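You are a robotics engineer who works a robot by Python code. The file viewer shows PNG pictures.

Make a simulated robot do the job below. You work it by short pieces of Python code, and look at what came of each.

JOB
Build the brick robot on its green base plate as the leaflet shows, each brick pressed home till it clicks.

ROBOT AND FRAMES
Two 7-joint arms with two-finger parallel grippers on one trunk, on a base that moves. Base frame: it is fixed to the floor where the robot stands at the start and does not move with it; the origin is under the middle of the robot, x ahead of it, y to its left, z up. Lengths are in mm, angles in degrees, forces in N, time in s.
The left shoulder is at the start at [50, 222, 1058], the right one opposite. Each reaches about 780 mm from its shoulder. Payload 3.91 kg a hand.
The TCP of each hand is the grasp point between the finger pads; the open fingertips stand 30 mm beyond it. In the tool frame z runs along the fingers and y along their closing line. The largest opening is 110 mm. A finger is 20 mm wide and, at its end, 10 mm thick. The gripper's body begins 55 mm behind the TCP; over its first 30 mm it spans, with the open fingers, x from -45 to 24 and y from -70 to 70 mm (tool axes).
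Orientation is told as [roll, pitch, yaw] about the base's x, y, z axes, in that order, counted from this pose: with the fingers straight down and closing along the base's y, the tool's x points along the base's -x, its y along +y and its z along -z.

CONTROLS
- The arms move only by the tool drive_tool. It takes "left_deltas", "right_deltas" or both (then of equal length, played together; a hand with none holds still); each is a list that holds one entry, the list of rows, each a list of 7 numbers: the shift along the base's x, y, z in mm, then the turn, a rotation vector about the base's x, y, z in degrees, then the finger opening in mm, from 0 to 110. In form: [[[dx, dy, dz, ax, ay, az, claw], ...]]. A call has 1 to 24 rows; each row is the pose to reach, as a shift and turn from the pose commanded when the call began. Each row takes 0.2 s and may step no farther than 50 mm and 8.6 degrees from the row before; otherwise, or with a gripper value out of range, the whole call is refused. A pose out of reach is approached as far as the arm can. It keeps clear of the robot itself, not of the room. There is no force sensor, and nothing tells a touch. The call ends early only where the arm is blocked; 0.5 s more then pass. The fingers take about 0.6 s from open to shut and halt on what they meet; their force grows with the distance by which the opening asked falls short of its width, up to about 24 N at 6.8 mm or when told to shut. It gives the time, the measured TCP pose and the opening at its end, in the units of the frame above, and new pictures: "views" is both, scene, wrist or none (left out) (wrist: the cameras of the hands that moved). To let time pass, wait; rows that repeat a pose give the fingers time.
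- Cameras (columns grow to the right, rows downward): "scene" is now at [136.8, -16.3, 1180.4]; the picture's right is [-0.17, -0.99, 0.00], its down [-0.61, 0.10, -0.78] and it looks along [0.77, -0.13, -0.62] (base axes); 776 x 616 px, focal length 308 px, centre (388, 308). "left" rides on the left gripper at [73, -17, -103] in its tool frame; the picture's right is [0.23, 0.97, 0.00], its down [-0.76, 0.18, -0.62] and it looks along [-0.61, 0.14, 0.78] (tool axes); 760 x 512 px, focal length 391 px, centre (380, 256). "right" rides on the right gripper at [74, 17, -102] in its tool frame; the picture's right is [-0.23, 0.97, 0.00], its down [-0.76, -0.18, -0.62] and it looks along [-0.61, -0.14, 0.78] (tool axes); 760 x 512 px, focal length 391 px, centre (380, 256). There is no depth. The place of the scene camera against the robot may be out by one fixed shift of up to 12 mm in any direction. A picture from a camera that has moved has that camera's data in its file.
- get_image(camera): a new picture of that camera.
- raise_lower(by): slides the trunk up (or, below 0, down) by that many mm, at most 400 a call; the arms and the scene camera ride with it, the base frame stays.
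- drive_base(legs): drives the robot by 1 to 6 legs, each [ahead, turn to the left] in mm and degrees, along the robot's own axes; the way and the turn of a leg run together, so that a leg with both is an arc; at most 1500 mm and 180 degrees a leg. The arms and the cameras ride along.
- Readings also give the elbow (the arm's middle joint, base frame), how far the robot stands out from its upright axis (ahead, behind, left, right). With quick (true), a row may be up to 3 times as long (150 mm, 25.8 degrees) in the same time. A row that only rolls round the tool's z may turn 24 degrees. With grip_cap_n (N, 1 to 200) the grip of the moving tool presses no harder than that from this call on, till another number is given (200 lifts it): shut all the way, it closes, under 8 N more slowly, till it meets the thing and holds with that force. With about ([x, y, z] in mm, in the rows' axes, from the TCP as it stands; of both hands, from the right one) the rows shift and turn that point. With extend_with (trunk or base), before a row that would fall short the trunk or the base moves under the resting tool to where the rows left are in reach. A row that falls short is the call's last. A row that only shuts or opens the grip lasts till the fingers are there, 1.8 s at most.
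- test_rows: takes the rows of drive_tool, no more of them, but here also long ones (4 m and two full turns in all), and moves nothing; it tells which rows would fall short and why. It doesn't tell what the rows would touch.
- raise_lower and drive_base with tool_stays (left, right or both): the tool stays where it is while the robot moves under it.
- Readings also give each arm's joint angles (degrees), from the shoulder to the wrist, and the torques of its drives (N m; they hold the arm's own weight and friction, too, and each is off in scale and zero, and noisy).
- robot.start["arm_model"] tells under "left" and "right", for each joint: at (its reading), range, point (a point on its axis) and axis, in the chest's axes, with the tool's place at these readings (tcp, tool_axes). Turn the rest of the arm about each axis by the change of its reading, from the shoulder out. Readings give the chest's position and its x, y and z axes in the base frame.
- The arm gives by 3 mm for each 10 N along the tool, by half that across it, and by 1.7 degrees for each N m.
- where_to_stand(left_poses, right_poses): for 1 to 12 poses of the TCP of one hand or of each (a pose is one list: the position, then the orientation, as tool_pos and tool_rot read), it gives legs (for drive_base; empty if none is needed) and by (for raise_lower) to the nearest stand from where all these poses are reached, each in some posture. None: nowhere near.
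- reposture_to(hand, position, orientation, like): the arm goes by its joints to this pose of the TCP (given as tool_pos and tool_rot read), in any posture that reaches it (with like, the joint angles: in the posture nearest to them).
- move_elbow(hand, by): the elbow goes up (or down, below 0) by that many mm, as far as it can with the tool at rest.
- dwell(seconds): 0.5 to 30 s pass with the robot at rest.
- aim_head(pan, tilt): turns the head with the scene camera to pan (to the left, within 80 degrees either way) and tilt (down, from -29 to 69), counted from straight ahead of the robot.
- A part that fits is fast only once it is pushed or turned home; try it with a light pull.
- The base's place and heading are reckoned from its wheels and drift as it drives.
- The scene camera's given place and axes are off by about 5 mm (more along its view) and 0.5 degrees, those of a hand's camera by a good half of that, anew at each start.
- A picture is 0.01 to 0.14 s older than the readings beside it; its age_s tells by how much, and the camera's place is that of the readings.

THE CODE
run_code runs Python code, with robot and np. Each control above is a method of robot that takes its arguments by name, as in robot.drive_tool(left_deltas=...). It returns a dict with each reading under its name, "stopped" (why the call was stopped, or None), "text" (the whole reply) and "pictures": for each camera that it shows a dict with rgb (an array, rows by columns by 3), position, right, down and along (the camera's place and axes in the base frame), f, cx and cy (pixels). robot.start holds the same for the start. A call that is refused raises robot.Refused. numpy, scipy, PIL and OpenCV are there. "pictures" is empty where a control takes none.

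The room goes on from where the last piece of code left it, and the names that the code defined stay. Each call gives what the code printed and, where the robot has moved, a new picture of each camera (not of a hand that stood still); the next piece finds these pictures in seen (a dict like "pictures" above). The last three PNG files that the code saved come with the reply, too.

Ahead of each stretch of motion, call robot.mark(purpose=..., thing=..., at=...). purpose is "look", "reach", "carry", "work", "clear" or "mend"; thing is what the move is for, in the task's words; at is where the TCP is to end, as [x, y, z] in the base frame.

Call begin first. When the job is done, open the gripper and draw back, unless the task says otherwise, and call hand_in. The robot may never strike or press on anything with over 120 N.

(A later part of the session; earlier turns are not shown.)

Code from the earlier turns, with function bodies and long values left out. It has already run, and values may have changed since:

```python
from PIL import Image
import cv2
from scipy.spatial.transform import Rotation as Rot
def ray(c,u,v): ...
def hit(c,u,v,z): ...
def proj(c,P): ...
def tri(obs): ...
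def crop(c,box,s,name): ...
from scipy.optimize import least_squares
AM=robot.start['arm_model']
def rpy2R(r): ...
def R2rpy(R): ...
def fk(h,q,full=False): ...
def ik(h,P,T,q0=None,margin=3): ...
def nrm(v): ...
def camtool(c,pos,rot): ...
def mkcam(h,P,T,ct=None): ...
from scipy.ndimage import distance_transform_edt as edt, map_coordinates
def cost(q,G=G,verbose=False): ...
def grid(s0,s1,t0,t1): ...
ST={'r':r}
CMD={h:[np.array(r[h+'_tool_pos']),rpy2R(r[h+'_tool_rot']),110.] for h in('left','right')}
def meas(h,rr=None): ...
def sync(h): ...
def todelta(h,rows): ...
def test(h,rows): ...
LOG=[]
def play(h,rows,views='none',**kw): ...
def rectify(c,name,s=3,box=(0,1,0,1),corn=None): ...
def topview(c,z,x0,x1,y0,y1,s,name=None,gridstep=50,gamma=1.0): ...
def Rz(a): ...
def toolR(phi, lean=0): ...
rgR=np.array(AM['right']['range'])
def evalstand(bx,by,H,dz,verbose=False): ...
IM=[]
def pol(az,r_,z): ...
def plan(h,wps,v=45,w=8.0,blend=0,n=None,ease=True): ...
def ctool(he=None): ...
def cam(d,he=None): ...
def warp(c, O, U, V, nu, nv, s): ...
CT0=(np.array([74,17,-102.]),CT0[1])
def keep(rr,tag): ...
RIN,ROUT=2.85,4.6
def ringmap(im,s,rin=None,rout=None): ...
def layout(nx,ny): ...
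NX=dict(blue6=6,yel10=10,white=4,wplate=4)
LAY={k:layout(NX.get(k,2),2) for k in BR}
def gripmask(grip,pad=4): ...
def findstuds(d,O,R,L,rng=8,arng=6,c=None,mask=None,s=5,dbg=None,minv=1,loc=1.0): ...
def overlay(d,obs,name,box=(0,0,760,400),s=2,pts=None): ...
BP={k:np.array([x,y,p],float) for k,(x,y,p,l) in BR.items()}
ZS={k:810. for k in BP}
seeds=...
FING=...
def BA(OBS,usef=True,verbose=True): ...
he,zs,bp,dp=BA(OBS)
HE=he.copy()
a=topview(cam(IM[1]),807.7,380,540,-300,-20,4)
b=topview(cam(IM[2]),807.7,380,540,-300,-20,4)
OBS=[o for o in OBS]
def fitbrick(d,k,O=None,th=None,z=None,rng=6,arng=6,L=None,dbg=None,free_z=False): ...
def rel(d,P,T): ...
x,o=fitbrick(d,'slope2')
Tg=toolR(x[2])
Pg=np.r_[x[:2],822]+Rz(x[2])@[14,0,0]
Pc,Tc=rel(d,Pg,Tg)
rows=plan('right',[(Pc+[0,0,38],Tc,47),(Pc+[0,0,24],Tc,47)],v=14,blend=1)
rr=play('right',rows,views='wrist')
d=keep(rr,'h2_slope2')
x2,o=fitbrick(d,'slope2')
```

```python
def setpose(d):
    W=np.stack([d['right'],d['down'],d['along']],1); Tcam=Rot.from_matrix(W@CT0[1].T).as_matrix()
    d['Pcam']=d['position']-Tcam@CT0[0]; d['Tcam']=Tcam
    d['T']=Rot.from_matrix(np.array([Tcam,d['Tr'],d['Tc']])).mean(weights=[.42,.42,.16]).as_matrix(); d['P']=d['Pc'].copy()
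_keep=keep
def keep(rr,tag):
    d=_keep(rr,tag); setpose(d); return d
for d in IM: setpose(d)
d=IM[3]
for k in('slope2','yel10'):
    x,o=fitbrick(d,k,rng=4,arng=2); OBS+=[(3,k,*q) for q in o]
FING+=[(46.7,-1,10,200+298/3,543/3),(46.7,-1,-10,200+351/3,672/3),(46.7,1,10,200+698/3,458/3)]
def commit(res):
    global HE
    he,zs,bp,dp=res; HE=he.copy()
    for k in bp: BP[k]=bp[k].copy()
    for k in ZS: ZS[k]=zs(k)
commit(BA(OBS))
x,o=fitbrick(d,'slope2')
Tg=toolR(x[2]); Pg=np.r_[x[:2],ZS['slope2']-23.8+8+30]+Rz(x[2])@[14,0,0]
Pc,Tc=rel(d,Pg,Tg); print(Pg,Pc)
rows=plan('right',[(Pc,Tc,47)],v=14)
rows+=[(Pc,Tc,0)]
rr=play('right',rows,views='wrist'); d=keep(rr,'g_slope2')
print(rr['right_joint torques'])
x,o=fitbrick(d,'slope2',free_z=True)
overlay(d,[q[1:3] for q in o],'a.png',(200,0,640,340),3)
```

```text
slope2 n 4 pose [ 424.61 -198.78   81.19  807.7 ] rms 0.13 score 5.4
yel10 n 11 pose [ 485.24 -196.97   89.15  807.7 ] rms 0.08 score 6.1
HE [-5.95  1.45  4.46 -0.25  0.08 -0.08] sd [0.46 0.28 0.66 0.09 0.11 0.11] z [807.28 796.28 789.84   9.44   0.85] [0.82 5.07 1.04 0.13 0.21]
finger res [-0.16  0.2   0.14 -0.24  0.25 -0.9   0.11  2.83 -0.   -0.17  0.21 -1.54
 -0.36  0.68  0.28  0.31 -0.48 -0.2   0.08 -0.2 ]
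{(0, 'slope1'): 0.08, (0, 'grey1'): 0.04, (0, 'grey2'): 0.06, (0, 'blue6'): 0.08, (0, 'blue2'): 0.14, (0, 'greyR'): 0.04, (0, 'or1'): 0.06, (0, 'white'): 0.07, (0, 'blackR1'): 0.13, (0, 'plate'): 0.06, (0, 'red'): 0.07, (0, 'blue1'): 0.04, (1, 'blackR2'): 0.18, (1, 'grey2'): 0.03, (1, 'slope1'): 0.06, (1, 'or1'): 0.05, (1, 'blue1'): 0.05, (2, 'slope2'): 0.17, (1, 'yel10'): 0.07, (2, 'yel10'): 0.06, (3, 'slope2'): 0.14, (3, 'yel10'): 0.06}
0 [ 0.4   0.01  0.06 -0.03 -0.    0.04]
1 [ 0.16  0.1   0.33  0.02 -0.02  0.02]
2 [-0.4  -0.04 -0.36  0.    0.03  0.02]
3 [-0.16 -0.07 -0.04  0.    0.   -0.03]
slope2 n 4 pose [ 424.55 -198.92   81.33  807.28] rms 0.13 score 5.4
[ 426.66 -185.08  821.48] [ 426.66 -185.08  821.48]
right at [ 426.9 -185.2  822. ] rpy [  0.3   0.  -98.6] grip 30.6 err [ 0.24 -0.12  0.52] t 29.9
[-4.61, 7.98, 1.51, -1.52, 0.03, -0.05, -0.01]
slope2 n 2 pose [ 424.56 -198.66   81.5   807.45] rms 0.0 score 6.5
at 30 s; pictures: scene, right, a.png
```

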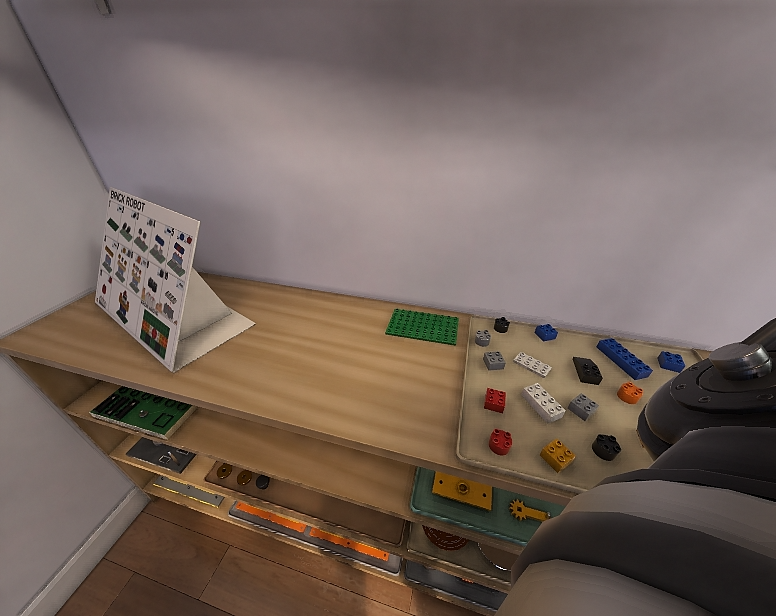

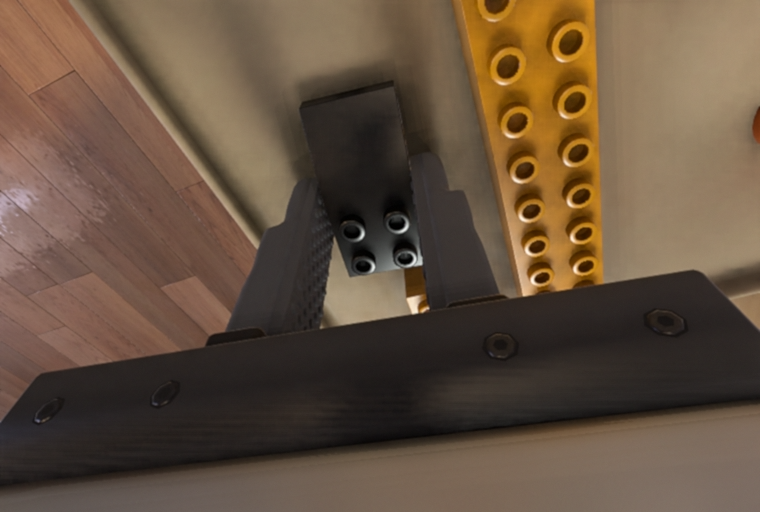

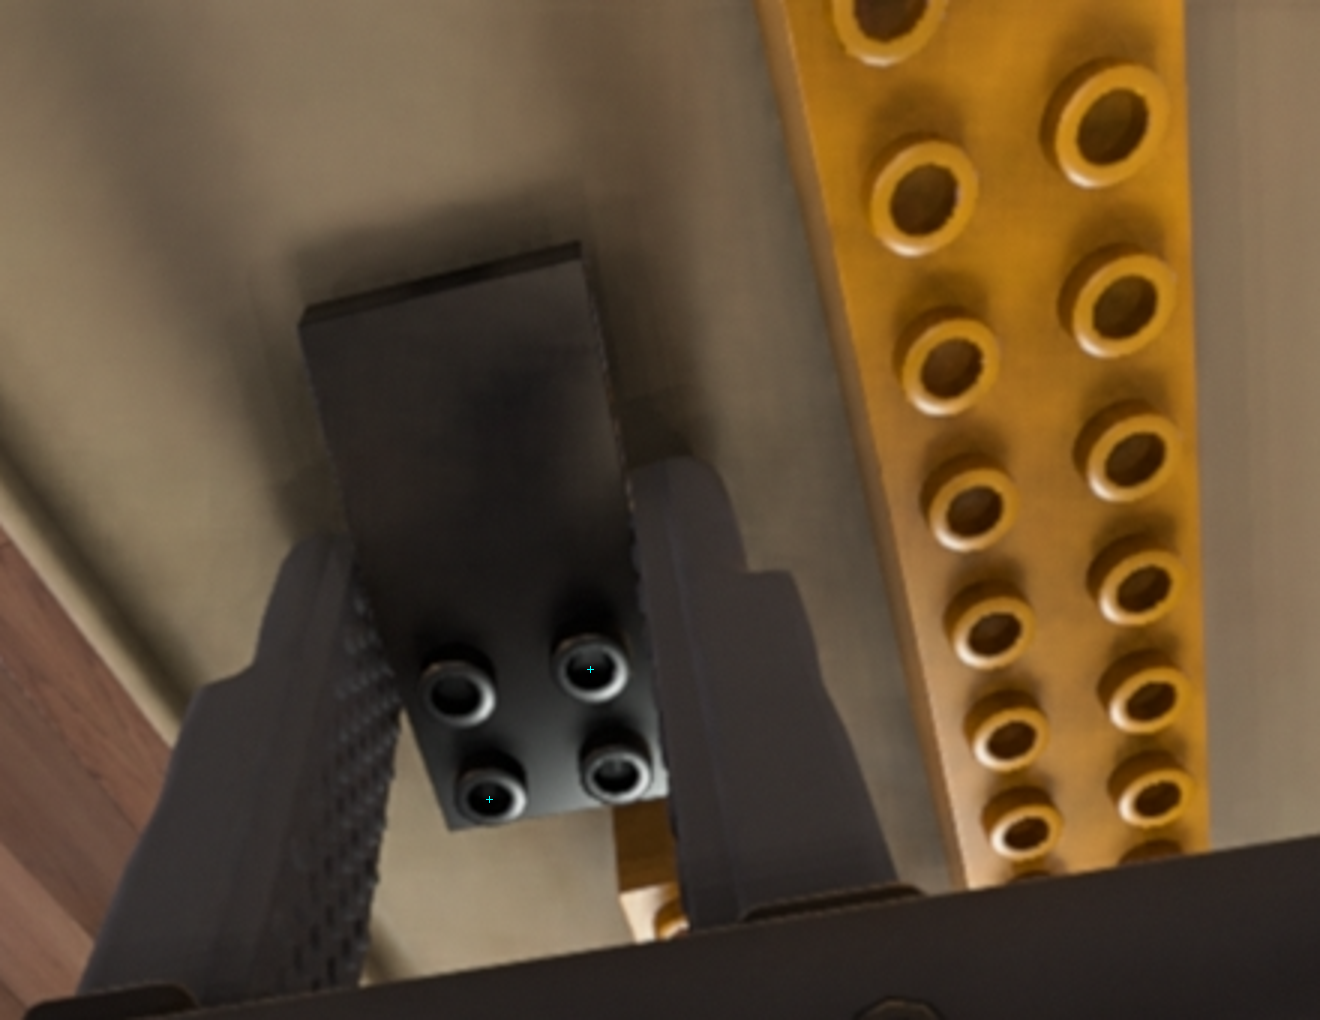

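```python
FULL=np.full((512,760),100.); FULL[:6]=0
SH_=4.6; BH=19.2
def held(d,k,B0,dbg=None,rng=3,arng=5,free='xyt'):
    """B0=(O,R): stud-top frame of the brick in the tool frame; returns the refined one"""
    c=mkcam('right',np.zeros(3),np.eye(3),ctool()); c['rgb']=d['rgb']; O,R=B0; L=LAY[k]
    m=np.ones((512,760),np.uint8); cv2.fillPoly(m,[np.array([(0,420),(38,371),(700,267),(760,325),(760,512),(0,512)])],0); m[:1]=0
    o,off=findstuds(d,O,R,L,rng=rng,arng=arng,c=c,mask=edt(m),dbg=dbg); a=np.array(o)
    def mk(x): return O+R@x[:3], R@Rot.from_rotvec(x[3:],degrees=True).as_matrix()
    w=np.array([0,0,0 if 'z' in free else 100,100 if 'r' not in free else 0,100 if 'p' not in free else 0,0])
    def f(x):
        O1,R1=mk(x); return np.r_[(proj(c,O1+L[a[:,0].astype(int)]@R1.T)-a[:,1:3]).ravel(),w*x]
    s=least_squares(f,[off[0],off[1],0,0,0,off[2]],loss='soft_l1',f_scale=.3)
    print('held',k,'n',len(o),'delta',s.x,'rms',round(float(np.sqrt(np.mean(s.fun[:-6]**2))),2),'O',mk(s.x)[0])
    return mk(s.x),o
def wire(k):
    nx=NX.get(k,2); h=BH if k!='wplate' else 9.6; a,b=nx*8-.1,15.9; t=-SH_; E=[]
    if k.startswith('slope'):
        pr=[(-a,t-h),(-a,t),(a,t),(a+32,t-h+4),(a+32,t-h)]
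    elif k=='plate': a,b=79.9,47.9; pr=[(-a,t-6),(-a,t),(a,t),(a,t-6)]
    elif k.endswith('R') or k[:-1].endswith('R') or k.startswith('or'):
        th=np.linspace(0,2*np.pi,40)
        return [np.stack([15.9*np.cos(th),15.9*np.sin(th),0*th+z],1) for z in(t,t-h)]
    else: pr=[(-a,t-h),(-a,t),(a,t),(a,t-h)]
    for y in(-b,b): E.append(np.array([(x,y,z) for x,z in pr+pr[:1]]))
    for x,z in pr: E.append(np.array([(x,-b,z),(x,b,z)]))
    return E
def draw(c,items,name=None,box=(200,0,640,340),s=3,gamma=.75,studs=True):
    im=np.array(Image.fromarray(c['rgb']).crop(box).resize((int((box[2]-box[0])*s),int((box[3]-box[1])*s)),Image.BICUBIC))
    im=(255*(im/255.)**gamma).astype(np.uint8); th=np.linspace(0,2*np.pi,24)
    for k,O,R,col in items:
        E=wire(k)+([p+np.stack([ROUT*np.cos(th),ROUT*np.sin(th),0*th],1) for p in LAY[k]] if studs else [])
        for e in E:
            uv=(proj(c,O+e@R.T)-box[:2])*s-.5
            cv2.polylines(im,[np.round(uv*16).astype(np.int32)],False,col,1,cv2.LINE_AA,4)
    if name: Image.fromarray(im).save(name)
    return im
d=IM[-1]
O=np.r_[BP['slope2'][:2],ZS['slope2']]; R=Rz(BP['slope2'][2])
B,o=held(d,'slope2',(d['T'].T@(O-d['P']),d['T'].T@R)); held(d,'slope2',B,free='z')
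print(B[1])
x,o=fitbrick(d,'yel10',rng=3,arng=2,free_z=True)
draw(cam(d),[('slope2',d['P']+d['T']@B[0],d['T']@B[1],(0,255,255)),('yel10',np.r_[x[:2],x[3]],Rz(x[2]),(255,0,255))],'a.png');
d0=IM[0]; draw(cam(d0),[(k,np.r_[BP[k][:2],ZS[k]],Rz(BP[k][2]),(0,255,255)) for k in('plate','red','white','grey1','greyR')],'b.png',(70,40,570,300),3,studs=False);
```

```text
held slope2 n 4 delta [ 0.17 -0.11 -0.    0.    0.   -0.05] rms 0.11 O [-13.87  -0.11  14.2 ]
held slope2 n 4 delta [-0.29  0.05 -0.4   0.    0.   -0.01] rms 0.12 O [-14.15  -0.16  14.59]
[[ 1.  0.  0.]
 [ 0. -1.  0.]
 [ 0. -0. -1.]]
yel10 n 11 pose [ 485.26 -196.81   89.16  807.17] rms 0.08 score 6.5
at 30 s; pictures: a.png, b.png
```

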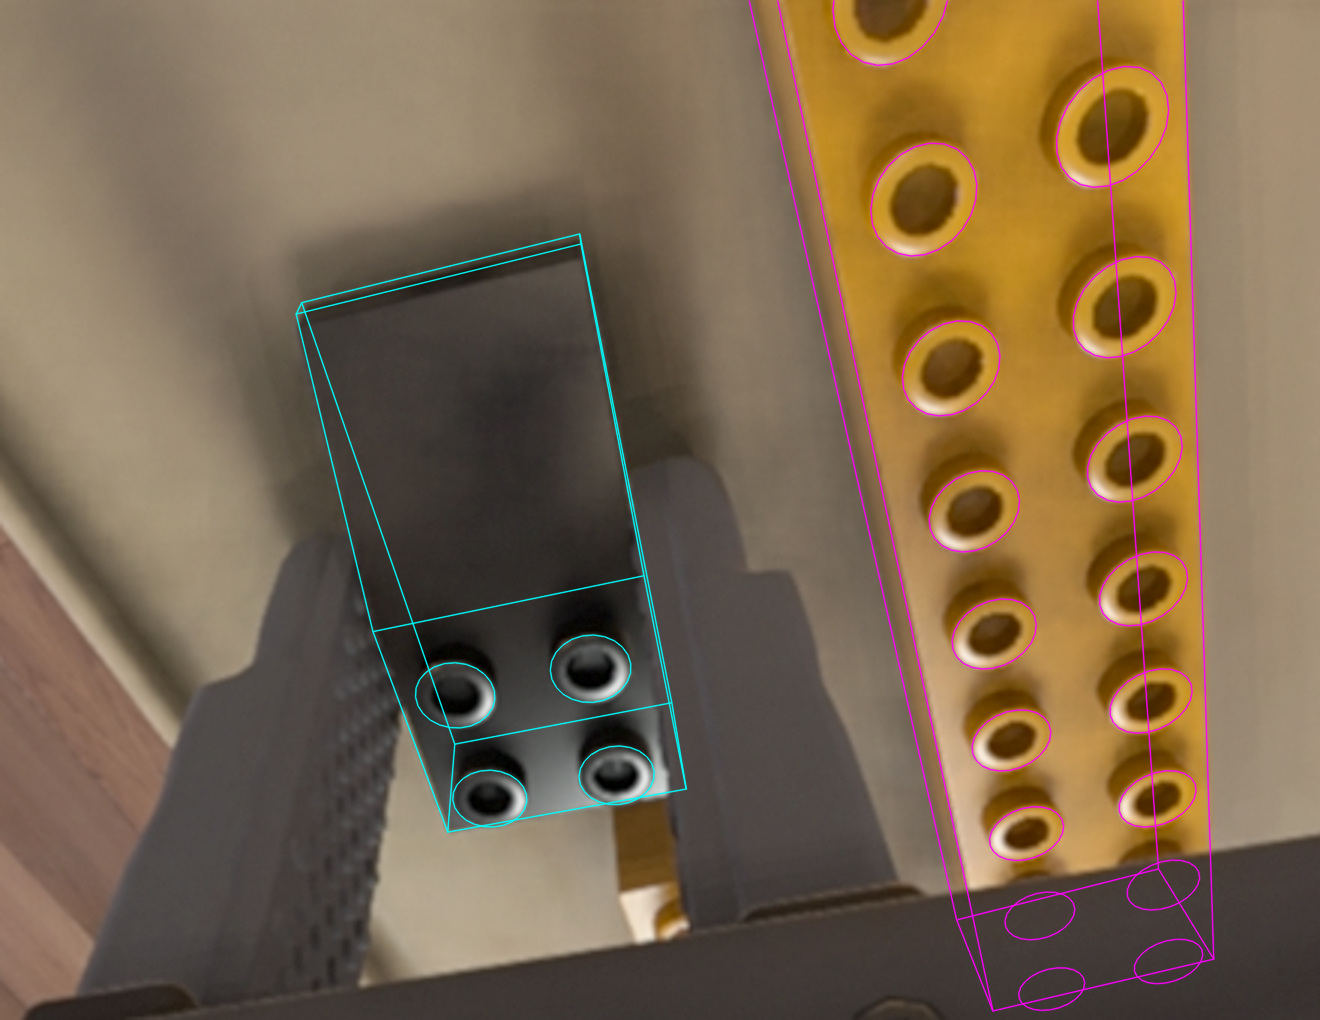

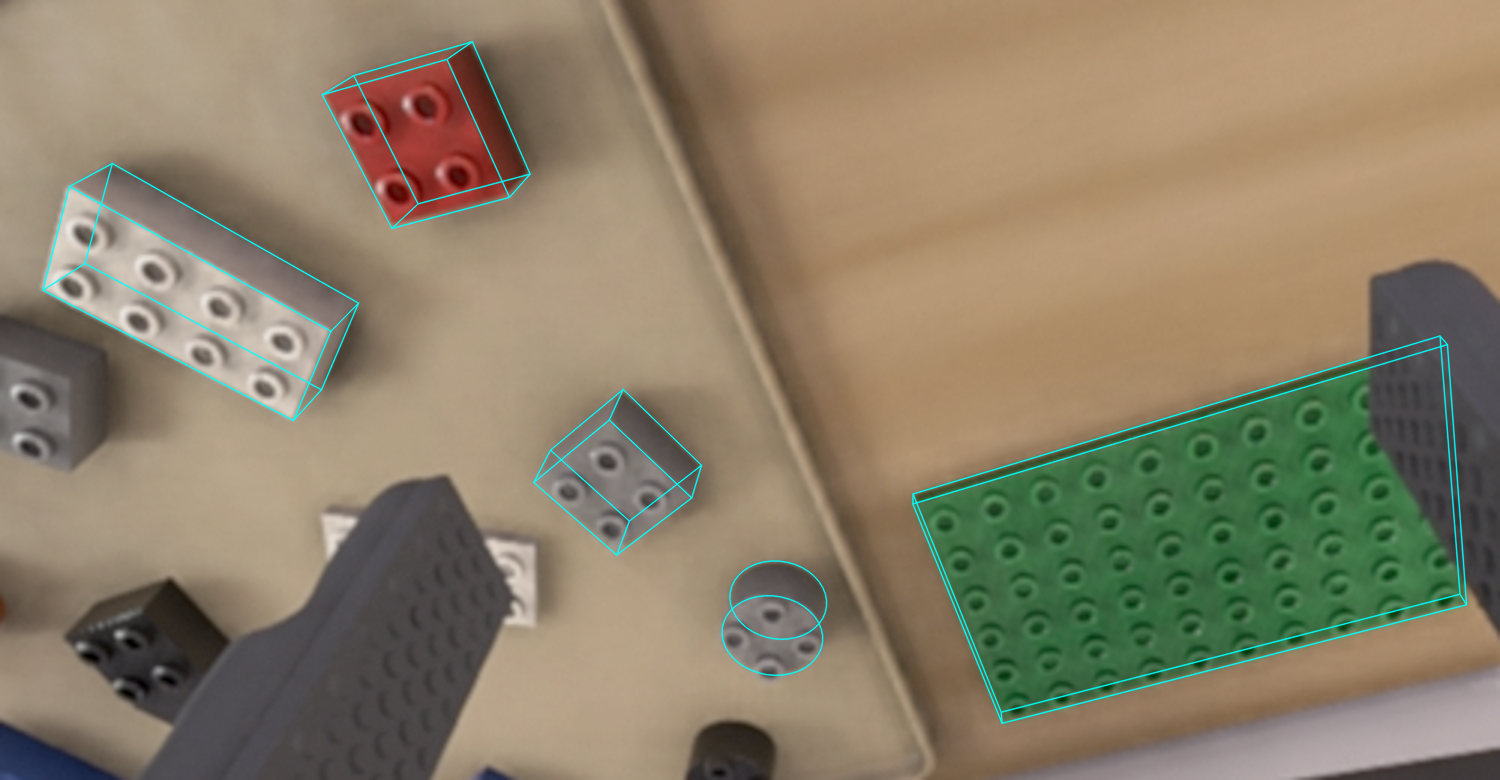

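```python
HB={'k':'slope2','B':B}
def target(u,level,rot=0,pl=None):
    """stud-top frame of a brick at u mm along the plate's long axis, with stud tops `level` mm over the plate's"""
    pl=np.r_[BP['plate'],ZS['plate']] if pl is None else pl
    return np.r_[pl[:2],pl[3]+level]+Rz(pl[2])@[u,0,0], Rz(pl[2]+rot)
def toolfor(O,R,B=None):
    B=B or HB['B']; T=R@B[1].T; return O-T@B[0], T
O,R=target(32,BH,90); Pt,Tt=toolfor(O,R); print(Pt,R2rpy(Tt))
P0=CMD['right'][0]
wp=[(P0+[0,0,50],None,0),(np.array([480,-130,910.]),toolR(95),0),(pol(-5,370,920),toolR(125),0),(Pt+[-25,-70,75],toolR(170),0),(Pt+[0,0,40],Tt,0),(Pt+[0,0,20],Tt,0)]
rows=plan('right',wp,v=38,w=7,blend=1); print(len(rows),test('right',rows))
robot.mark(purpose="carry", thing="first black slope brick to the base plate", at=list(Pt))
rr=play('right',rows,views='both'); d=keep(rr,'hov_slope2'); print(rr['right_joint angles'],rr['right_elbow'])
B2,o=held(d,'slope2',HB['B'])
Image.fromarray(d['rgb']).save('x.png')
draw(cam(d),[('slope2',d['P']+d['T']@B2[0],d['T']@B2[1],(0,255,255)),('plate',np.r_[BP['plate'][:2],ZS['plate']],Rz(BP['plate'][2]),(255,0,255))],'a.png',(100,0,760,340),2.2);
```

```text
[660.68 298.03 823.24] [0.23 0.   2.  ]
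19 every row is in reach
right at [660.8 298.4 844.5] rpy [0.2 0.1 2.1] grip 30.6 err [0.12 0.37 1.26] t 34.4
[-66.6, 146.3, 4.8, 60.7, -22.0, 51.6, -141.5] [475.1, 149.9, 1201.2]
held slope2 n 4 delta [ 0.08 -0.06 -0.   -0.   -0.   -0.63] rms 0.18 O [-13.79  -0.06  14.2 ]
at 34 s; pictures: scene, right, x.png, a.png
```

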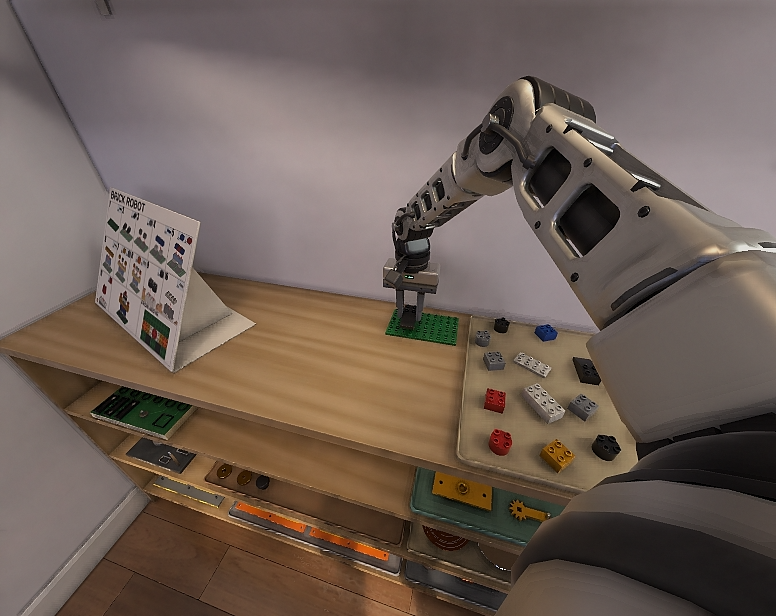

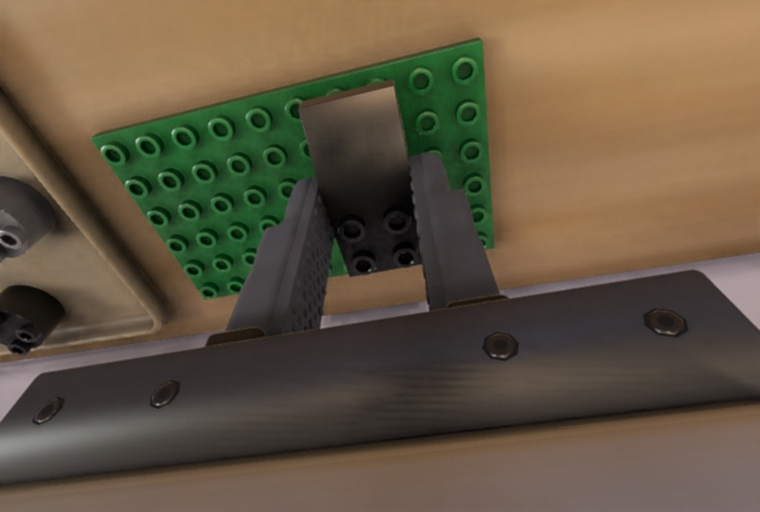

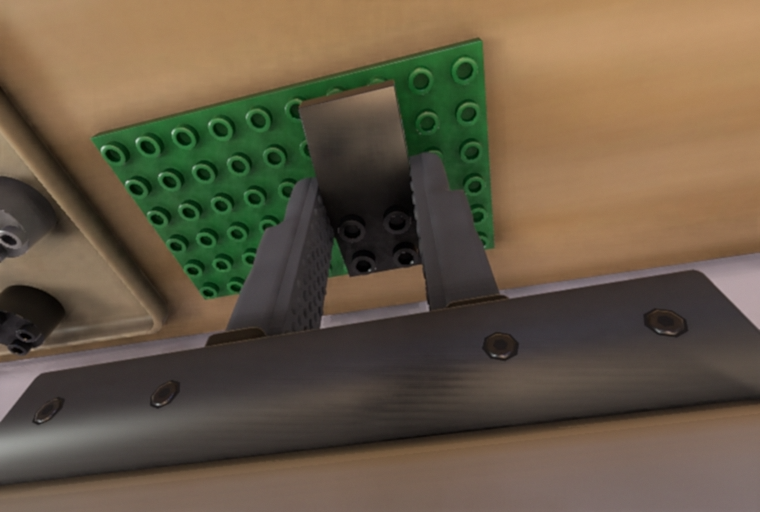

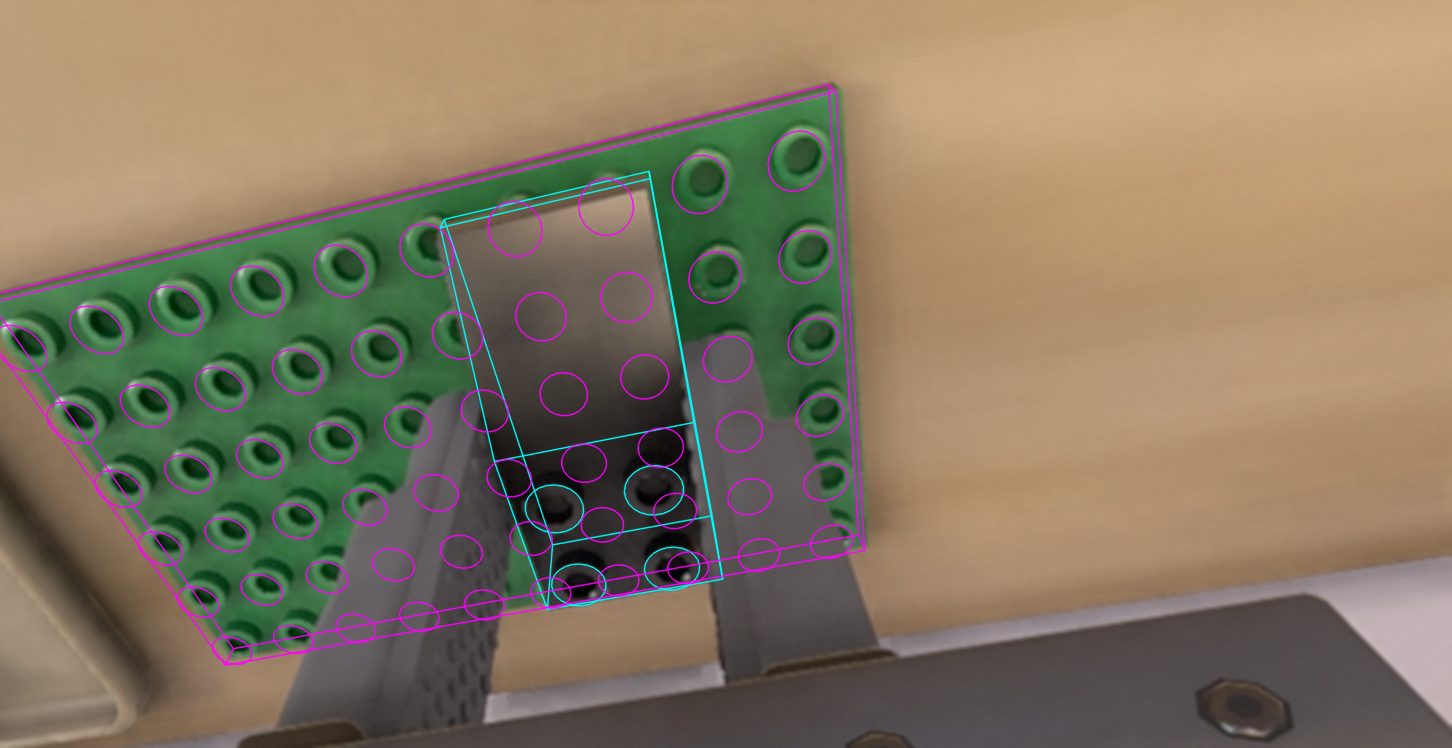

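```python
def occl(d,items=(),grip=None):
    m=(gripmask(d['grip'] if grip is None else grip)>0).astype(np.uint8); c=cam(d)
    for k,O,R in items:
        pts=np.vstack(wire(k)+[LAY[k]+[x,y,0] for x in(-4,4) for y in(-4,4)])
        cv2.fillConvexPoly(m,cv2.convexHull(np.round(proj(c,O+pts@R.T)).astype(np.int32)),0)
    return edt(m)
def fit6(d,k,O,R,mask,rng=4,arng=1.5,L=None):
    c=cam(d); L=LAY[k] if L is None else L
    o,off=findstuds(d,O,R,L,rng=rng,arng=arng,c=c,mask=mask); a=np.array(o)
    def mk(x): return O+x[:3],Rot.from_rotvec(x[3:],degrees=True).as_matrix()@R
    def f(x):
        O1,R1=mk(x); return (proj(c,O1+L[a[:,0].astype(int)]@R1.T)-a[:,1:3]).ravel()
    s=least_squares(f,np.r_[R@[off[0],off[1],0],0,0,off[2]],loss='soft_l1',f_scale=.2)
    sd=np.sqrt(np.diag(np.linalg.inv(s.jac.T@s.jac)))*np.sqrt(np.mean(s.fun**2))
    print('fit6',k,len(o),'delta',s.x,'sd',sd,'rms',round(float(np.sqrt(np.mean(s.fun**2))),2))
    return mk(s.x),o
def hw(d): return (HB['k'],d['P']+d['T']@HB['B'][0],d['T']@HB['B'][1])
(Op,Rp),o=fit6(d,'plate',np.r_[BP['plate'][:2],ZS['plate']],Rz(BP['plate'][2]),occl(d,[hw(d)]))
OBS+=[(len(IM)-1,'plate',*q) for q in o]
res=BA(OBS)
print(res[2]['plate'])
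P0,T0,_=CMD['right']
def absrows(l): return [(np.array(p,float),T,0) for p,T in l]
print(test('right',absrows([(P0+[0,0,-z],T0) for z in(10,20,30,40)])))
print(test('right',absrows([(P0+[0,0,20],T0),([676,299,850],toolR(92)),([676,299,830],toolR(92)),([676,331,950],toolR(92)),([676,331,910],toolR(92)),([676,267,1030],toolR(92))])))
```

```text
fit6 plate 25 delta [-0.42  1.21 -1.3   0.12  0.01 -0.02] sd [0.01 0.01 0.04 0.03 0.03 0.01] rms 0.08
HE [-5.88  1.52  4.32 -0.19  0.1  -0.15] sd [0.42 0.24 0.62 0.08 0.09 0.1 ] z [807.21 796.21 789.35   9.48   0.89] [0.8  5.06 0.84 0.13 0.2 ]
finger res [-0.13 -0.01  0.18 -0.3   0.26 -0.63  0.07  3.23 -0.02 -0.27  0.18 -1.49
 -0.29  0.8   0.26  0.23 -0.51 -0.13  0.16 -0.1 ]
{(0, 'slope1'): 0.08, (0, 'grey1'): 0.04, (0, 'grey2'): 0.06, (0, 'blue6'): 0.08, (0, 'blue2'): 0.14, (0, 'greyR'): 0.04, (0, 'or1'): 0.06, (0, 'white'): 0.07, (0, 'blackR1'): 0.13, (0, 'plate'): 0.06, (0, 'red'): 0.06, (0, 'blue1'): 0.06, (1, 'blackR2'): 0.17, (1, 'grey2'): 0.03, (1, 'slope1'): 0.06, (1, 'or1'): 0.05, (1, 'blue1'): 0.05, (2, 'slope2'): 0.17, (1, 'yel10'): 0.08, (2, 'yel10'): 0.06, (3, 'slope2'): 0.14, (3, 'yel10'): 0.06, (5, 'plate'): 0.08}
0 [ 0.25  0.35 -0.25 -0.    0.01  0.04]
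1 [ 0.16  0.32  0.21  0.03 -0.02  0.03]
2 [-0.41 -0.   -0.43  0.    0.03  0.02]
3 [-0.14 -0.03 -0.14 -0.    0.   -0.02]
5 [ 0.13 -0.7   0.64 -0.05 -0.02  0.02]
[675.3  266.96  92.06]
right hand would fall short: row 1, 2, 3, 4 (row 1: joint 1, 2 at its end (1 is at the shoulder); short by 10.0 mm and 0.0 degrees; another posture of the arm reaches the last pose; with extend_with the robot looks for a place from which the rows are in reach)
right hand would fall short: row 2, 3 (row 2: joint 1, 2 at its end (1 is at the shoulder); short by 7.0 mm and 24.0 degrees; another posture of the arm reaches the last pose; with extend_with the robot looks for a place from which the rows are in reach)
at 34 s; pictures: scene
```

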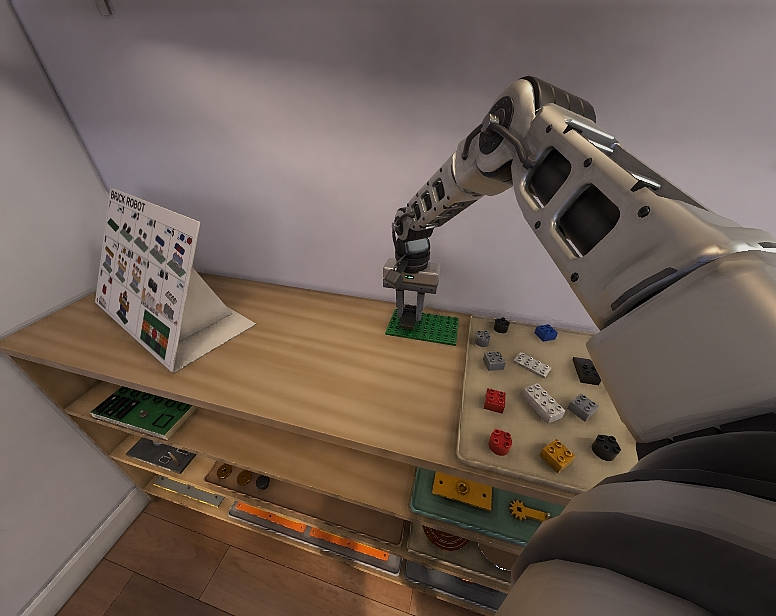

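```python
# zero configuration of the right arm
def axes(h,q):
    m=AM[h]; R=np.eye(3); out=[]
    for i in range(7):
        a=nrm(m['axis'][i]); out.append(R@a); R=R@Rot.from_rotvec(a*np.radians(q[i]-m['at'][i])).as_matrix()
    return np.array(out)
AX0=axes('right',np.zeros(7)); Pz,Tz,ptz=fk('right',np.zeros(7),True); print(AX0,np.array(ptz),Pz,Tz)
```

```text
[[ 0. -1.  0.]
 [-1.  0.  0.]
 [-0. -0. -1.]
 [-0. -1.  0.]
 [-0. -0. -1.]
 [-0. -1.  0.]
 [-0.  0. -1.]] [[  50.   -157.8     0.  ]
 [  50.   -222.2     0.  ]
 [  49.95 -222.26  -89.35]
 [  69.96 -222.31 -297.63]
 [  49.98 -222.34 -389.77]
 [  50.   -222.34 -585.63]
 [  50.01 -222.35 -640.63]] [  50.08 -222.31 -775.63] [[-1.  0. -0.]
 [ 0.  1.  0.]
 [ 0.  0. -1.]]
at 34 s; pictures: none, as the robot has not moved
```

```python
from scipy.optimize import brentq
S_=np.array([50,-222.2,0]); E0=np.array([20,0,-297.6]); F0=np.array([-20,0,-288.0])
def Ry(a): return Rot.from_euler('y',a,degrees=True).as_matrix()
def wrap(a): return (a+180)%360-180
def aik(P,T,cz=1117.5,sw=np.arange(-180,180,3.),br2=0):
    """sw: 0 = elbow up, + = elbow to the outside (right). returns q (n,7), elbow (world)"""
    C=np.array([-4.3,124.7,cz]); Hh=Rz(56.3); Pc=Hh.T@(P-C); Tc=Hh.T@T
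    W=Pc-190*Tc[:,2]-S_; D=np.linalg.norm(W)
    g=lambda q:np.linalg.norm(E0+Ry(-q)@F0)-D
    if g(8)<0 or g(170)>0: return None,None
    q4=brentq(g,8,170); w0=E0+Ry(-q4)@F0
    def frame(a,b): a=nrm(a); b=nrm(b-a*(a@b)); return np.stack([a,b,np.cross(a,b)],1)
    R0_=frame(W,np.array([0,0,1.]))@frame(w0,E0).T
    Rs=Rot.from_rotvec(np.outer(np.radians(sw),nrm(W)))*Rot.from_matrix(R0_)
    a=-Rs.as_euler('YXZ',degrees=True)
    if br2: a=np.stack([a[:,0]+180,180-a[:,1],a[:,2]+180],1)
    a=wrap(a)
    Rw=(Rs*Rot.from_matrix(Ry(-q4))).inv()*Rot.from_matrix(Tc@Tz.T)
    b=-Rw.as_euler('ZYZ',degrees=True); b=wrap(np.stack([b[:,0]+180,-b[:,1],b[:,2]+180],1))
    return np.c_[a,np.full(len(sw),q4),b], (Rs.apply(E0)+S_)@Hh.T+C
SW=np.arange(-180,180,3.)
def free(P,T,cz,br2,m=4):
    q,E=aik(P,T,cz,SW,br2)
    if q is None: return 'far'
    ok=((q>rgR[:,0]+m)&(q<rgR[:,1]-m)).all(1)
    out=[];st=None
    for i,o in enumerate(np.r_[ok,False]):
        if o and st is None: st=i
        if not o and st is not None: out.append((int(SW[st]),int(SW[i-1]))); st=None
    return out
q,E=aik(CMD['right'][0],CMD['right'][1],br2=1); i=np.argmin(np.linalg.norm(E-rr['right_elbow'],axis=1)); print(SW[i],q[i],E[i],rr['right_joint angles'])
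BP['wplate'][2]=63
PH=dict(slope1=(3,0),grey1=(111,0),grey2=(139,0),blue6=(210,0),blue1=(120,25),blue2=(81,0),red=(87,0),yel10=(89,0),yel1=(135,0),yel2=(86,0),greyR=(111,0),or1=(48,0),or2=(32,0),white=(37,0),wplate=(63,0),blackR1=(170,20),blackR2=(99,0),redR=(86,0))
PO={k:(np.r_[BP[k][:2],791.]-30*toolR(*v)[:,2],toolR(*v)) for k,v in PH.items()}
PO.update(pS=(np.array([661,298,812.]),toolR(182)),pS2=(np.array([663,234,812.]),toolR(182)),pG=(np.array([675,299,830.]),toolR(92)),pY=(np.array([675,331,905.]),toolR(92)),pO=(np.array([675,331,970.]),toolR(92)),pT=(np.array([675,267,1020.]),toolR(92)))
for k,(P,T) in PO.items():
    print(k.ljust(8),'| 1117 A',free(P,T,1117,0),'B',free(P,T,1117,1),'| 1030 A',free(P,T,1030,0),'B',free(P,T,1030,1))
```

```text
15.0 [ -66.63  147.46    2.64   60.62  -18.9    51.09 -143.02] [ 473.26  153.2  1198.89] [-66.6, 146.3, 4.8, 60.7, -22.0, 51.6, -141.5]
slope1   | 1117 A [(-135, 9), (99, 135)] B [(-39, 135)] | 1030 A [(-120, 3), (108, 120)] B [(-12, 120)]
grey1    | 1117 A [(-132, -18), (81, 132)] B [(0, 81)] | 1030 A [(-117, 3), (96, 117)] B [(15, 105)]
grey2    | 1117 A [(-126, -12), (-3, 6), (105, 126)] B [(-24, -12), (-3, 117)] | 1030 A [(-114, -24), (-6, -3), (111, 114)] B [(15, 114)]
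blue6    | 1117 A [(-159, 9), (93, 159)] B [(-33, 144)] | 1030 A [(-129, 3), (108, 129)] B [(-51, 129)]
blue1    | 1117 A [(-180, -21), (69, 132), (177, 177)] B [(-15, 66)] | 1030 A [(-168, 0), (90, 123)] B [(-3, 90)]
blue2    | 1117 A [(-159, 3), (90, 159)] B [(-30, 150)] | 1030 A [(-156, -6), (111, 156)] B [(-54, 156)]
red      | 1117 A [(-126, -123), (-96, -21), (90, 126)] B [(9, 93)] | 1030 A [(-114, 12), (99, 114)] B [(24, 114)]
yel10    | 1117 A [(-18, -18), (111, 129)] B [(-18, 60)] | 1030 A [(-27, -21)] B [(-27, 9)]
yel1     | 1117 A [] B [] | 1030 A [] B []
yel2     | 1117 A [(-93, -45), (114, 129)] B [(-57, -45), (-12, 33)] | 1030 A [(-105, -66)] B [(-66, -66), (-21, -3)]
greyR    | 1117 A [(-141, -24), (69, 141)] B [(-3, 66)] | 1030 A [(-123, -9), (84, 123)] B [(9, 84)]
or1      | 1117 A [(-132, -3), (105, 132)] B [(-42, 129)] | 1030 A [(-117, -6), (114, 117)] B [(-33, 117)]
or2      | 1117 A [(-141, -15), (108, 141)] B [(-48, 138)] | 1030 A [(-123, -18), (117, 123)] B [(-60, 123)]
white    | 1117 A [(-126, 18), (99, 126)] B [(-6, 126)] | 1030 A [(-114, 3), (108, 114)] B [(21, 114)]
wplate   | 1117 A [(-132, 27), (90, 132)] B [(-15, 132)] | 1030 A [(-117, 15), (102, 117)] B [(6, 117)]
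blackR1  | 1117 A [(-135, -21), (72, 147)] B [(-6, 69)] | 1030 A [(-141, -27), (-9, -3), (90, 150)] B [(6, 90)]
blackR2  | 1117 A [(-84, -3), (108, 126)] B [(-30, 84)] | 1030 A [(-18, -9), (114, 114)] B []
redR     | 1117 A [] B [] | 1030 A [] B []
pS       | 1117 A [(-159, -150), (48, 159)] B [] | 1030 A [(54, 138)] B [(27, 42)]
pS2      | 1117 A [(-108, -57), (54, 159)] B [] | 1030 A [(-120, -57), (63, 129)] B [(18, 63)]
pG       | 1117 A [(-159, -36), (48, 159)] B [] | 1030 A [(-138, -30), (54, 138)] B [(30, 39)]
pY       | 1117 A [(-156, -33), (48, 156)] B [] | 1030 A [(-126, -30), (54, 126)] B [(42, 48)]
pO       | 1117 A [(-132, -30), (51, 132)] B [(42, 42)] | 1030 A [(-114, -27), (54, 114)] B [(54, 63)]
pT       | 1117 A [(-114, -21), (63, 114)] B [(30, 78)] | 1030 A [(-96, -18), (63, 96)] B [(39, 90)]
at 34 s; pictures: none, as the robot has not moved
```

```python
commit(res)
for cz in(1070,1058,1040,1020):
    print(cz,[free(np.array([661,298,z]),toolR(182),cz,1,m=1.5) for z in(823,800)])
robot.mark(purpose="carry", thing="first black slope brick (trunk down, so that the arm reaches the plate)", at=list(CMD['right'][0]))
rr=robot.raise_lower(by=-80,tool_stays='right'); ST['r']=rr
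print(rr['text'])
g=robot.get_image(camera='right'); d=keep(g,'hov2')
(Op,Rp),o=fit6(d,'plate',np.r_[BP['plate'][:2],ZS['plate']],Rz(BP['plate'][2]),occl(d,[hw(d)]),rng=7)
P0,T0,_=CMD['right']
print(test('right',absrows([(P0+[0,0,-z],T0) for z in(10,20,30,40,45)])))
```

```text
1070 [[(21, 33)], []]
1058 [[(21, 39)], [(21, 21)]]
1040 [[(24, 48)], [(21, 36)]]
1020 [[(24, 54)], [(24, 48)]]
clock: 36.3
left_tool_pos: [-61.3, 581.0, 980.9]
left_tool_rot: [14.8, 4.9, 31.1]
left_grip_width: 110.2
left_joint angles: [123.2, 63.9, -101.5, 121.9, 101.6, -109.9, 29.7]
left_joint torques: [8.06, -2.69, 4.06, -1.03, -0.43, -0.25, 0.03]
left_elbow: [-306.1, 535.7, 1113.8]
right_tool_pos: [661.1, 298.6, 844.5]
right_tool_rot: [0.1, 0.2, 2.1]
right_grip_width: 30.6
right_joint angles: [-55.1, 146.6, 2.5, 63.2, -23.6, 59.8, -140.3]
right_joint torques: [12.96, 4.42, 1.87, -4.55, 0.06, -0.12, -0.04]
right_elbow: [463.6, 131.7, 1163.3]
trunk travel left (down, up): [-280.0, 203.0]
robot x, y, heading: [-5.5, 125.9, 56.2]
stands out: [573.0, 293.0, 545.0, 509.0]
chest position: [-3.3, 123.8, 1037.1]
chest axes: [[0.5543, 0.8323, 0.0001], [-0.8323, 0.5543, 0.0], [0.0, -0.0001, 1.0]]
head pan, tilt: [-39.9, 36.1]
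fit6 plate 25 delta [-0.49  0.52 -0.74 -0.04  0.03  0.02] sd [0.01 0.01 0.03 0.03 0.03 0.01] rms 0.06
every row is in reach
at 36 s; pictures: scene, left
```

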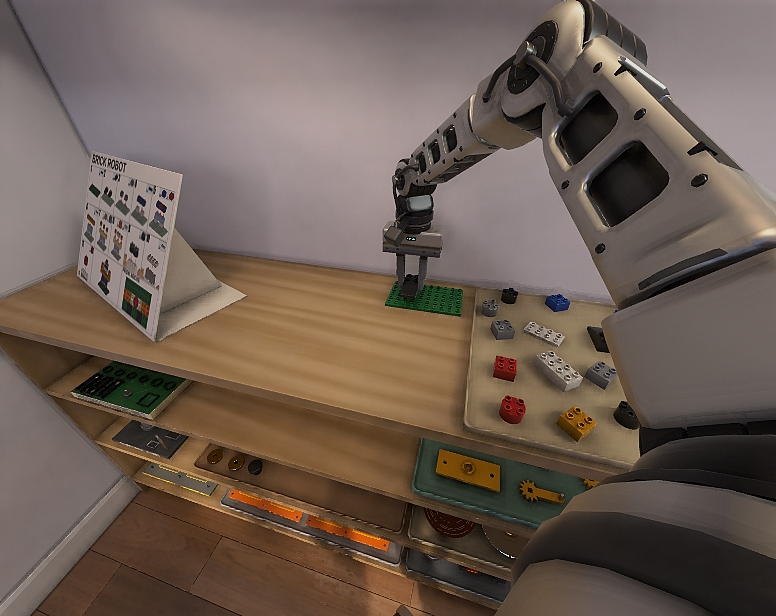

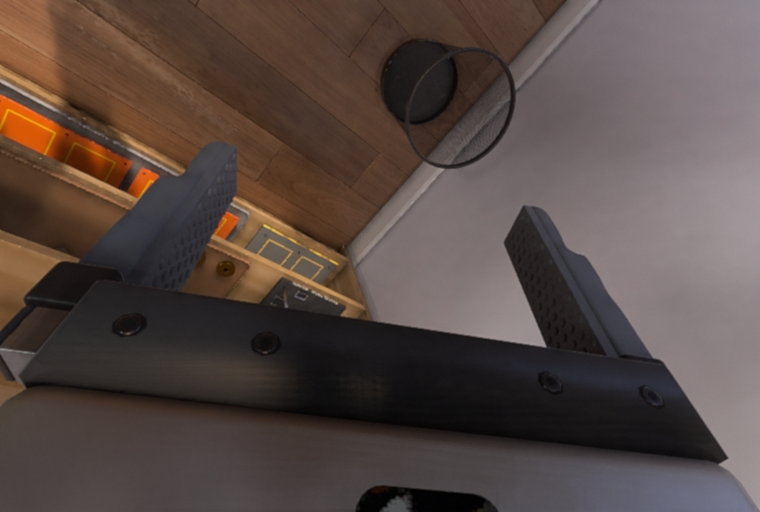

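```python
def tgt6(Op,Rp,u,level,rot=0): return Op+Rp@[u,0,level], Rp@Rz(rot)
def relpose(d,Op,Rp,u,level,rot,B=None):
    B=B or HB['B']; O=d['P']+d['T']@B[0]; R=d['T']@B[1]; Ot,Rt=tgt6(Op,Rp,u,level,rot)
    e=Rp.T@(O-Ot); a=Rot.from_matrix(Rp.T@R@Rt.T@Rp).as_rotvec(degrees=True)
    print('brick vs its place (along, across, up)',e,'turn',a); return e,a
relpose(d,Op,Rp,32,BH,90)
Pt,Tt=toolfor(*tgt6(Op,Rp,32,BH,90)); Pc,Tc=rel(d,Pt,Tt); print(Pc)
rr=play('right',plan('right',[(Pc+[0,0,6.5],Tc,0)],v=8),views='wrist'); d=keep(rr,'near')
(Op,Rp),o=fit6(d,'plate',Op,Rp,occl(d,[hw(d)]),rng=3)
relpose(d,Op,Rp,32,BH,90); print(rr['right_joint torques'])
```

```text
brick vs its place (along, across, up) [-1.07 -0.78 21.21] turn [ 0.11  0.07 -0.04]
[659.82 299.04 822.01]
right at [660.4 300.7 828.6] rpy [0.2 0.2 2.1] grip 30.6 err [0.58 1.66 0.09] t 37.2
fit6 plate 24 delta [-0.33 -0.37  1.02  0.13 -0.03  0.03] sd [0.01 0.01 0.04 0.03 0.03 0.01] rms 0.08
brick vs its place (along, across, up) [ 0.41 -0.34  5.39] turn [ 0.13  0.1  -0.05]
[13.41, 4.13, 1.88, -3.75, 0.07, -0.16, -0.02]
at 37 s; pictures: scene, right
```

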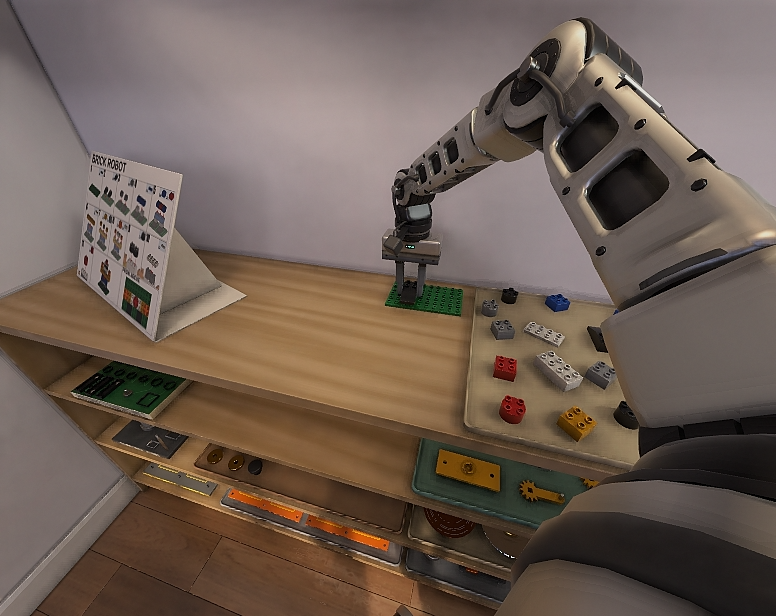

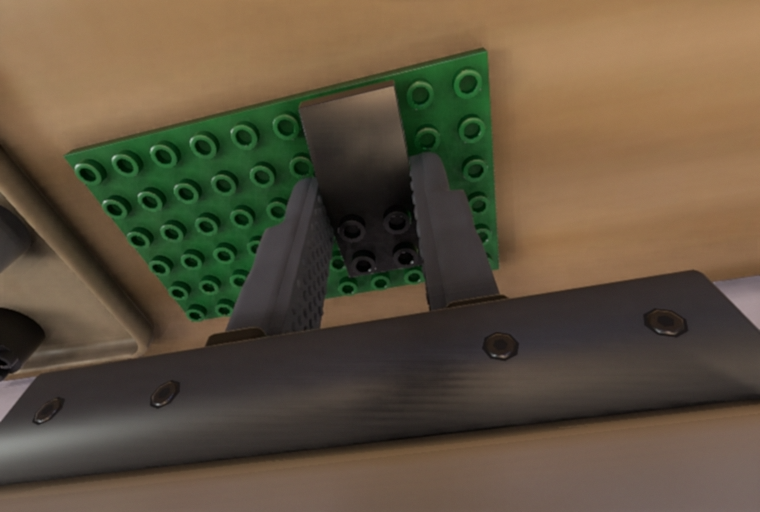

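```python
Pt,Tt=toolfor(*tgt6(Op,Rp,32,BH,90)); Pc,Tc=rel(d,Pt,Tt); print(Pc); TQ0=np.array(rr['right_joint torques'])
def force(rr,tq0):
    q=np.array(rr['right_joint angles']); P,T,pts=fk('right',q,True); A=axes('right',q)
    J=np.array([np.cross(A[i],P+30*T[:,2]-pts[i])/1000 for i in range(7)])
    F=np.linalg.lstsq(J,np.array(rr['right_joint torques'])-tq0,rcond=None)[0]; return Rz(56.3)@F
robot.mark(purpose="work", thing="press the first black slope brick home", at=list(Pt))
rr=play('right',plan('right',[(Pc+[0,0,2.5],Tc,0),(Pc+[0,0,-4],Tc,0)],v=3,ease=False),views='wrist'); d=keep(rr,'press')
(Op1,Rp1),o=fit6(d,'plate',Op+[0,0,-2],Rp,occl(d,[hw(d)]),rng=4)
B2,_=held(d,'slope2',HB['B'],free='z')
relpose(d,Op1,Rp1,32,BH,90); relpose(d,Op1,Rp1,32,BH,90,B2); print('force',force(rr,TQ0))
```

```text
[659.46 298.59 823.09]
right at [659.  299.4 827.3] rpy [ 0.6 -0.2  2.2] grip 30.6 err [-0.46  0.81  8.21] t 38.4
fit6 plate 7 delta [ 0.49  0.52 -6.42 -1.66 -0.24 -0.37] sd [1.59 1.67 3.39 2.63 2.59 1.01] rms 0.64
held slope2 n 4 delta [-0.5   0.04 -0.8   0.   -0.   -0.48] rms 0.09 O [-14.37  -0.16  15.  ]
brick vs its place (along, across, up) [-1.14  0.58  5.38] turn [-0.03 -1.87  0.39]
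brick vs its place (along, across, up) [-1.16  0.08  4.58] turn [-0.02 -1.87 -0.09]
force [  1.17   2.36 -14.42]
at 38 s; pictures: scene
```

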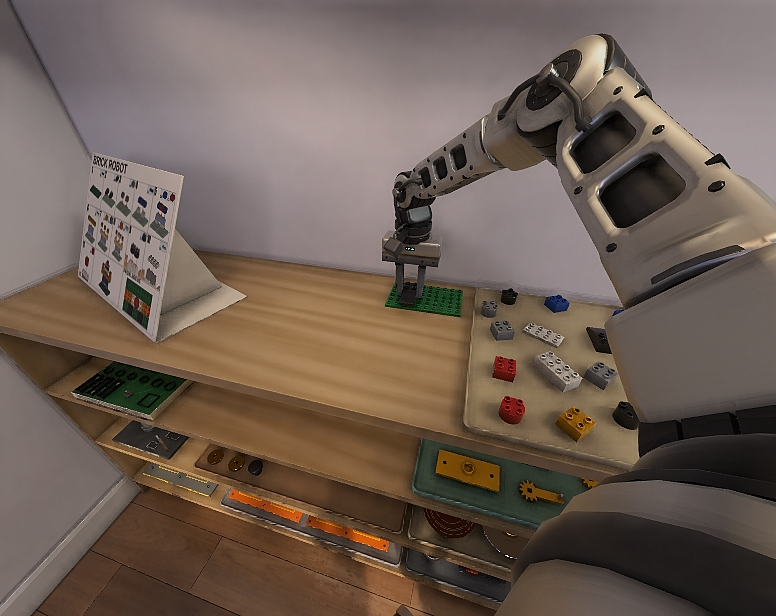

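```python
_fit6=fit6
def fit6(d,k,O,R,mask,rng=4,arng=1.5,L=None,it=2,quiet=False):
    import io,contextlib
    O0,R0_=O,R
    for i in range(it):
        with contextlib.redirect_stdout(io.StringIO()) as f:
            (O,R),o=_fit6(d,k,O,R,mask,rng if i==0 else 1,arng if i==0 else .5,L)
    if not quiet: print('fit6',k,len(o),'moved',O-O0,Rot.from_matrix(R@R0_.T).as_rotvec(degrees=True),f.getvalue().split('sd')[1].strip())
    return (O,R),o
def contactpose(d):
    d['P']=(d['Pr']+d['Pcam'])/2
contactpose(d)
(Op1,Rp1),o=fit6(d,'plate',Op,Rp,occl(d,[hw(d)]),rng=4)
relpose(d,Op1,Rp1,32,BH,90); relpose(d,Op1,Rp1,32,BH,90,B2)
draw(cam(d),[hw(d)+((0,255,255),),('plate',Op1,Rp1,(255,0,255))],'a.png',(220,30,520,330),4,studs=True);
crop(d,(220,30,520,330),4,'b.png')
```

```text
fit6 plate 26 moved [1.03 0.34 0.28] [ 0.01 -0.05 -0.03] [0.01 0.01 0.03 0.02 0.02 0.01] rms 0.08
brick vs its place (along, across, up) [0.4  0.78 4.24] turn [-0.16 -0.2   0.05]
brick vs its place (along, across, up) [0.36 0.28 3.44] turn [-0.16 -0.2  -0.43]
at 38 s; pictures: a.png, b.png
```

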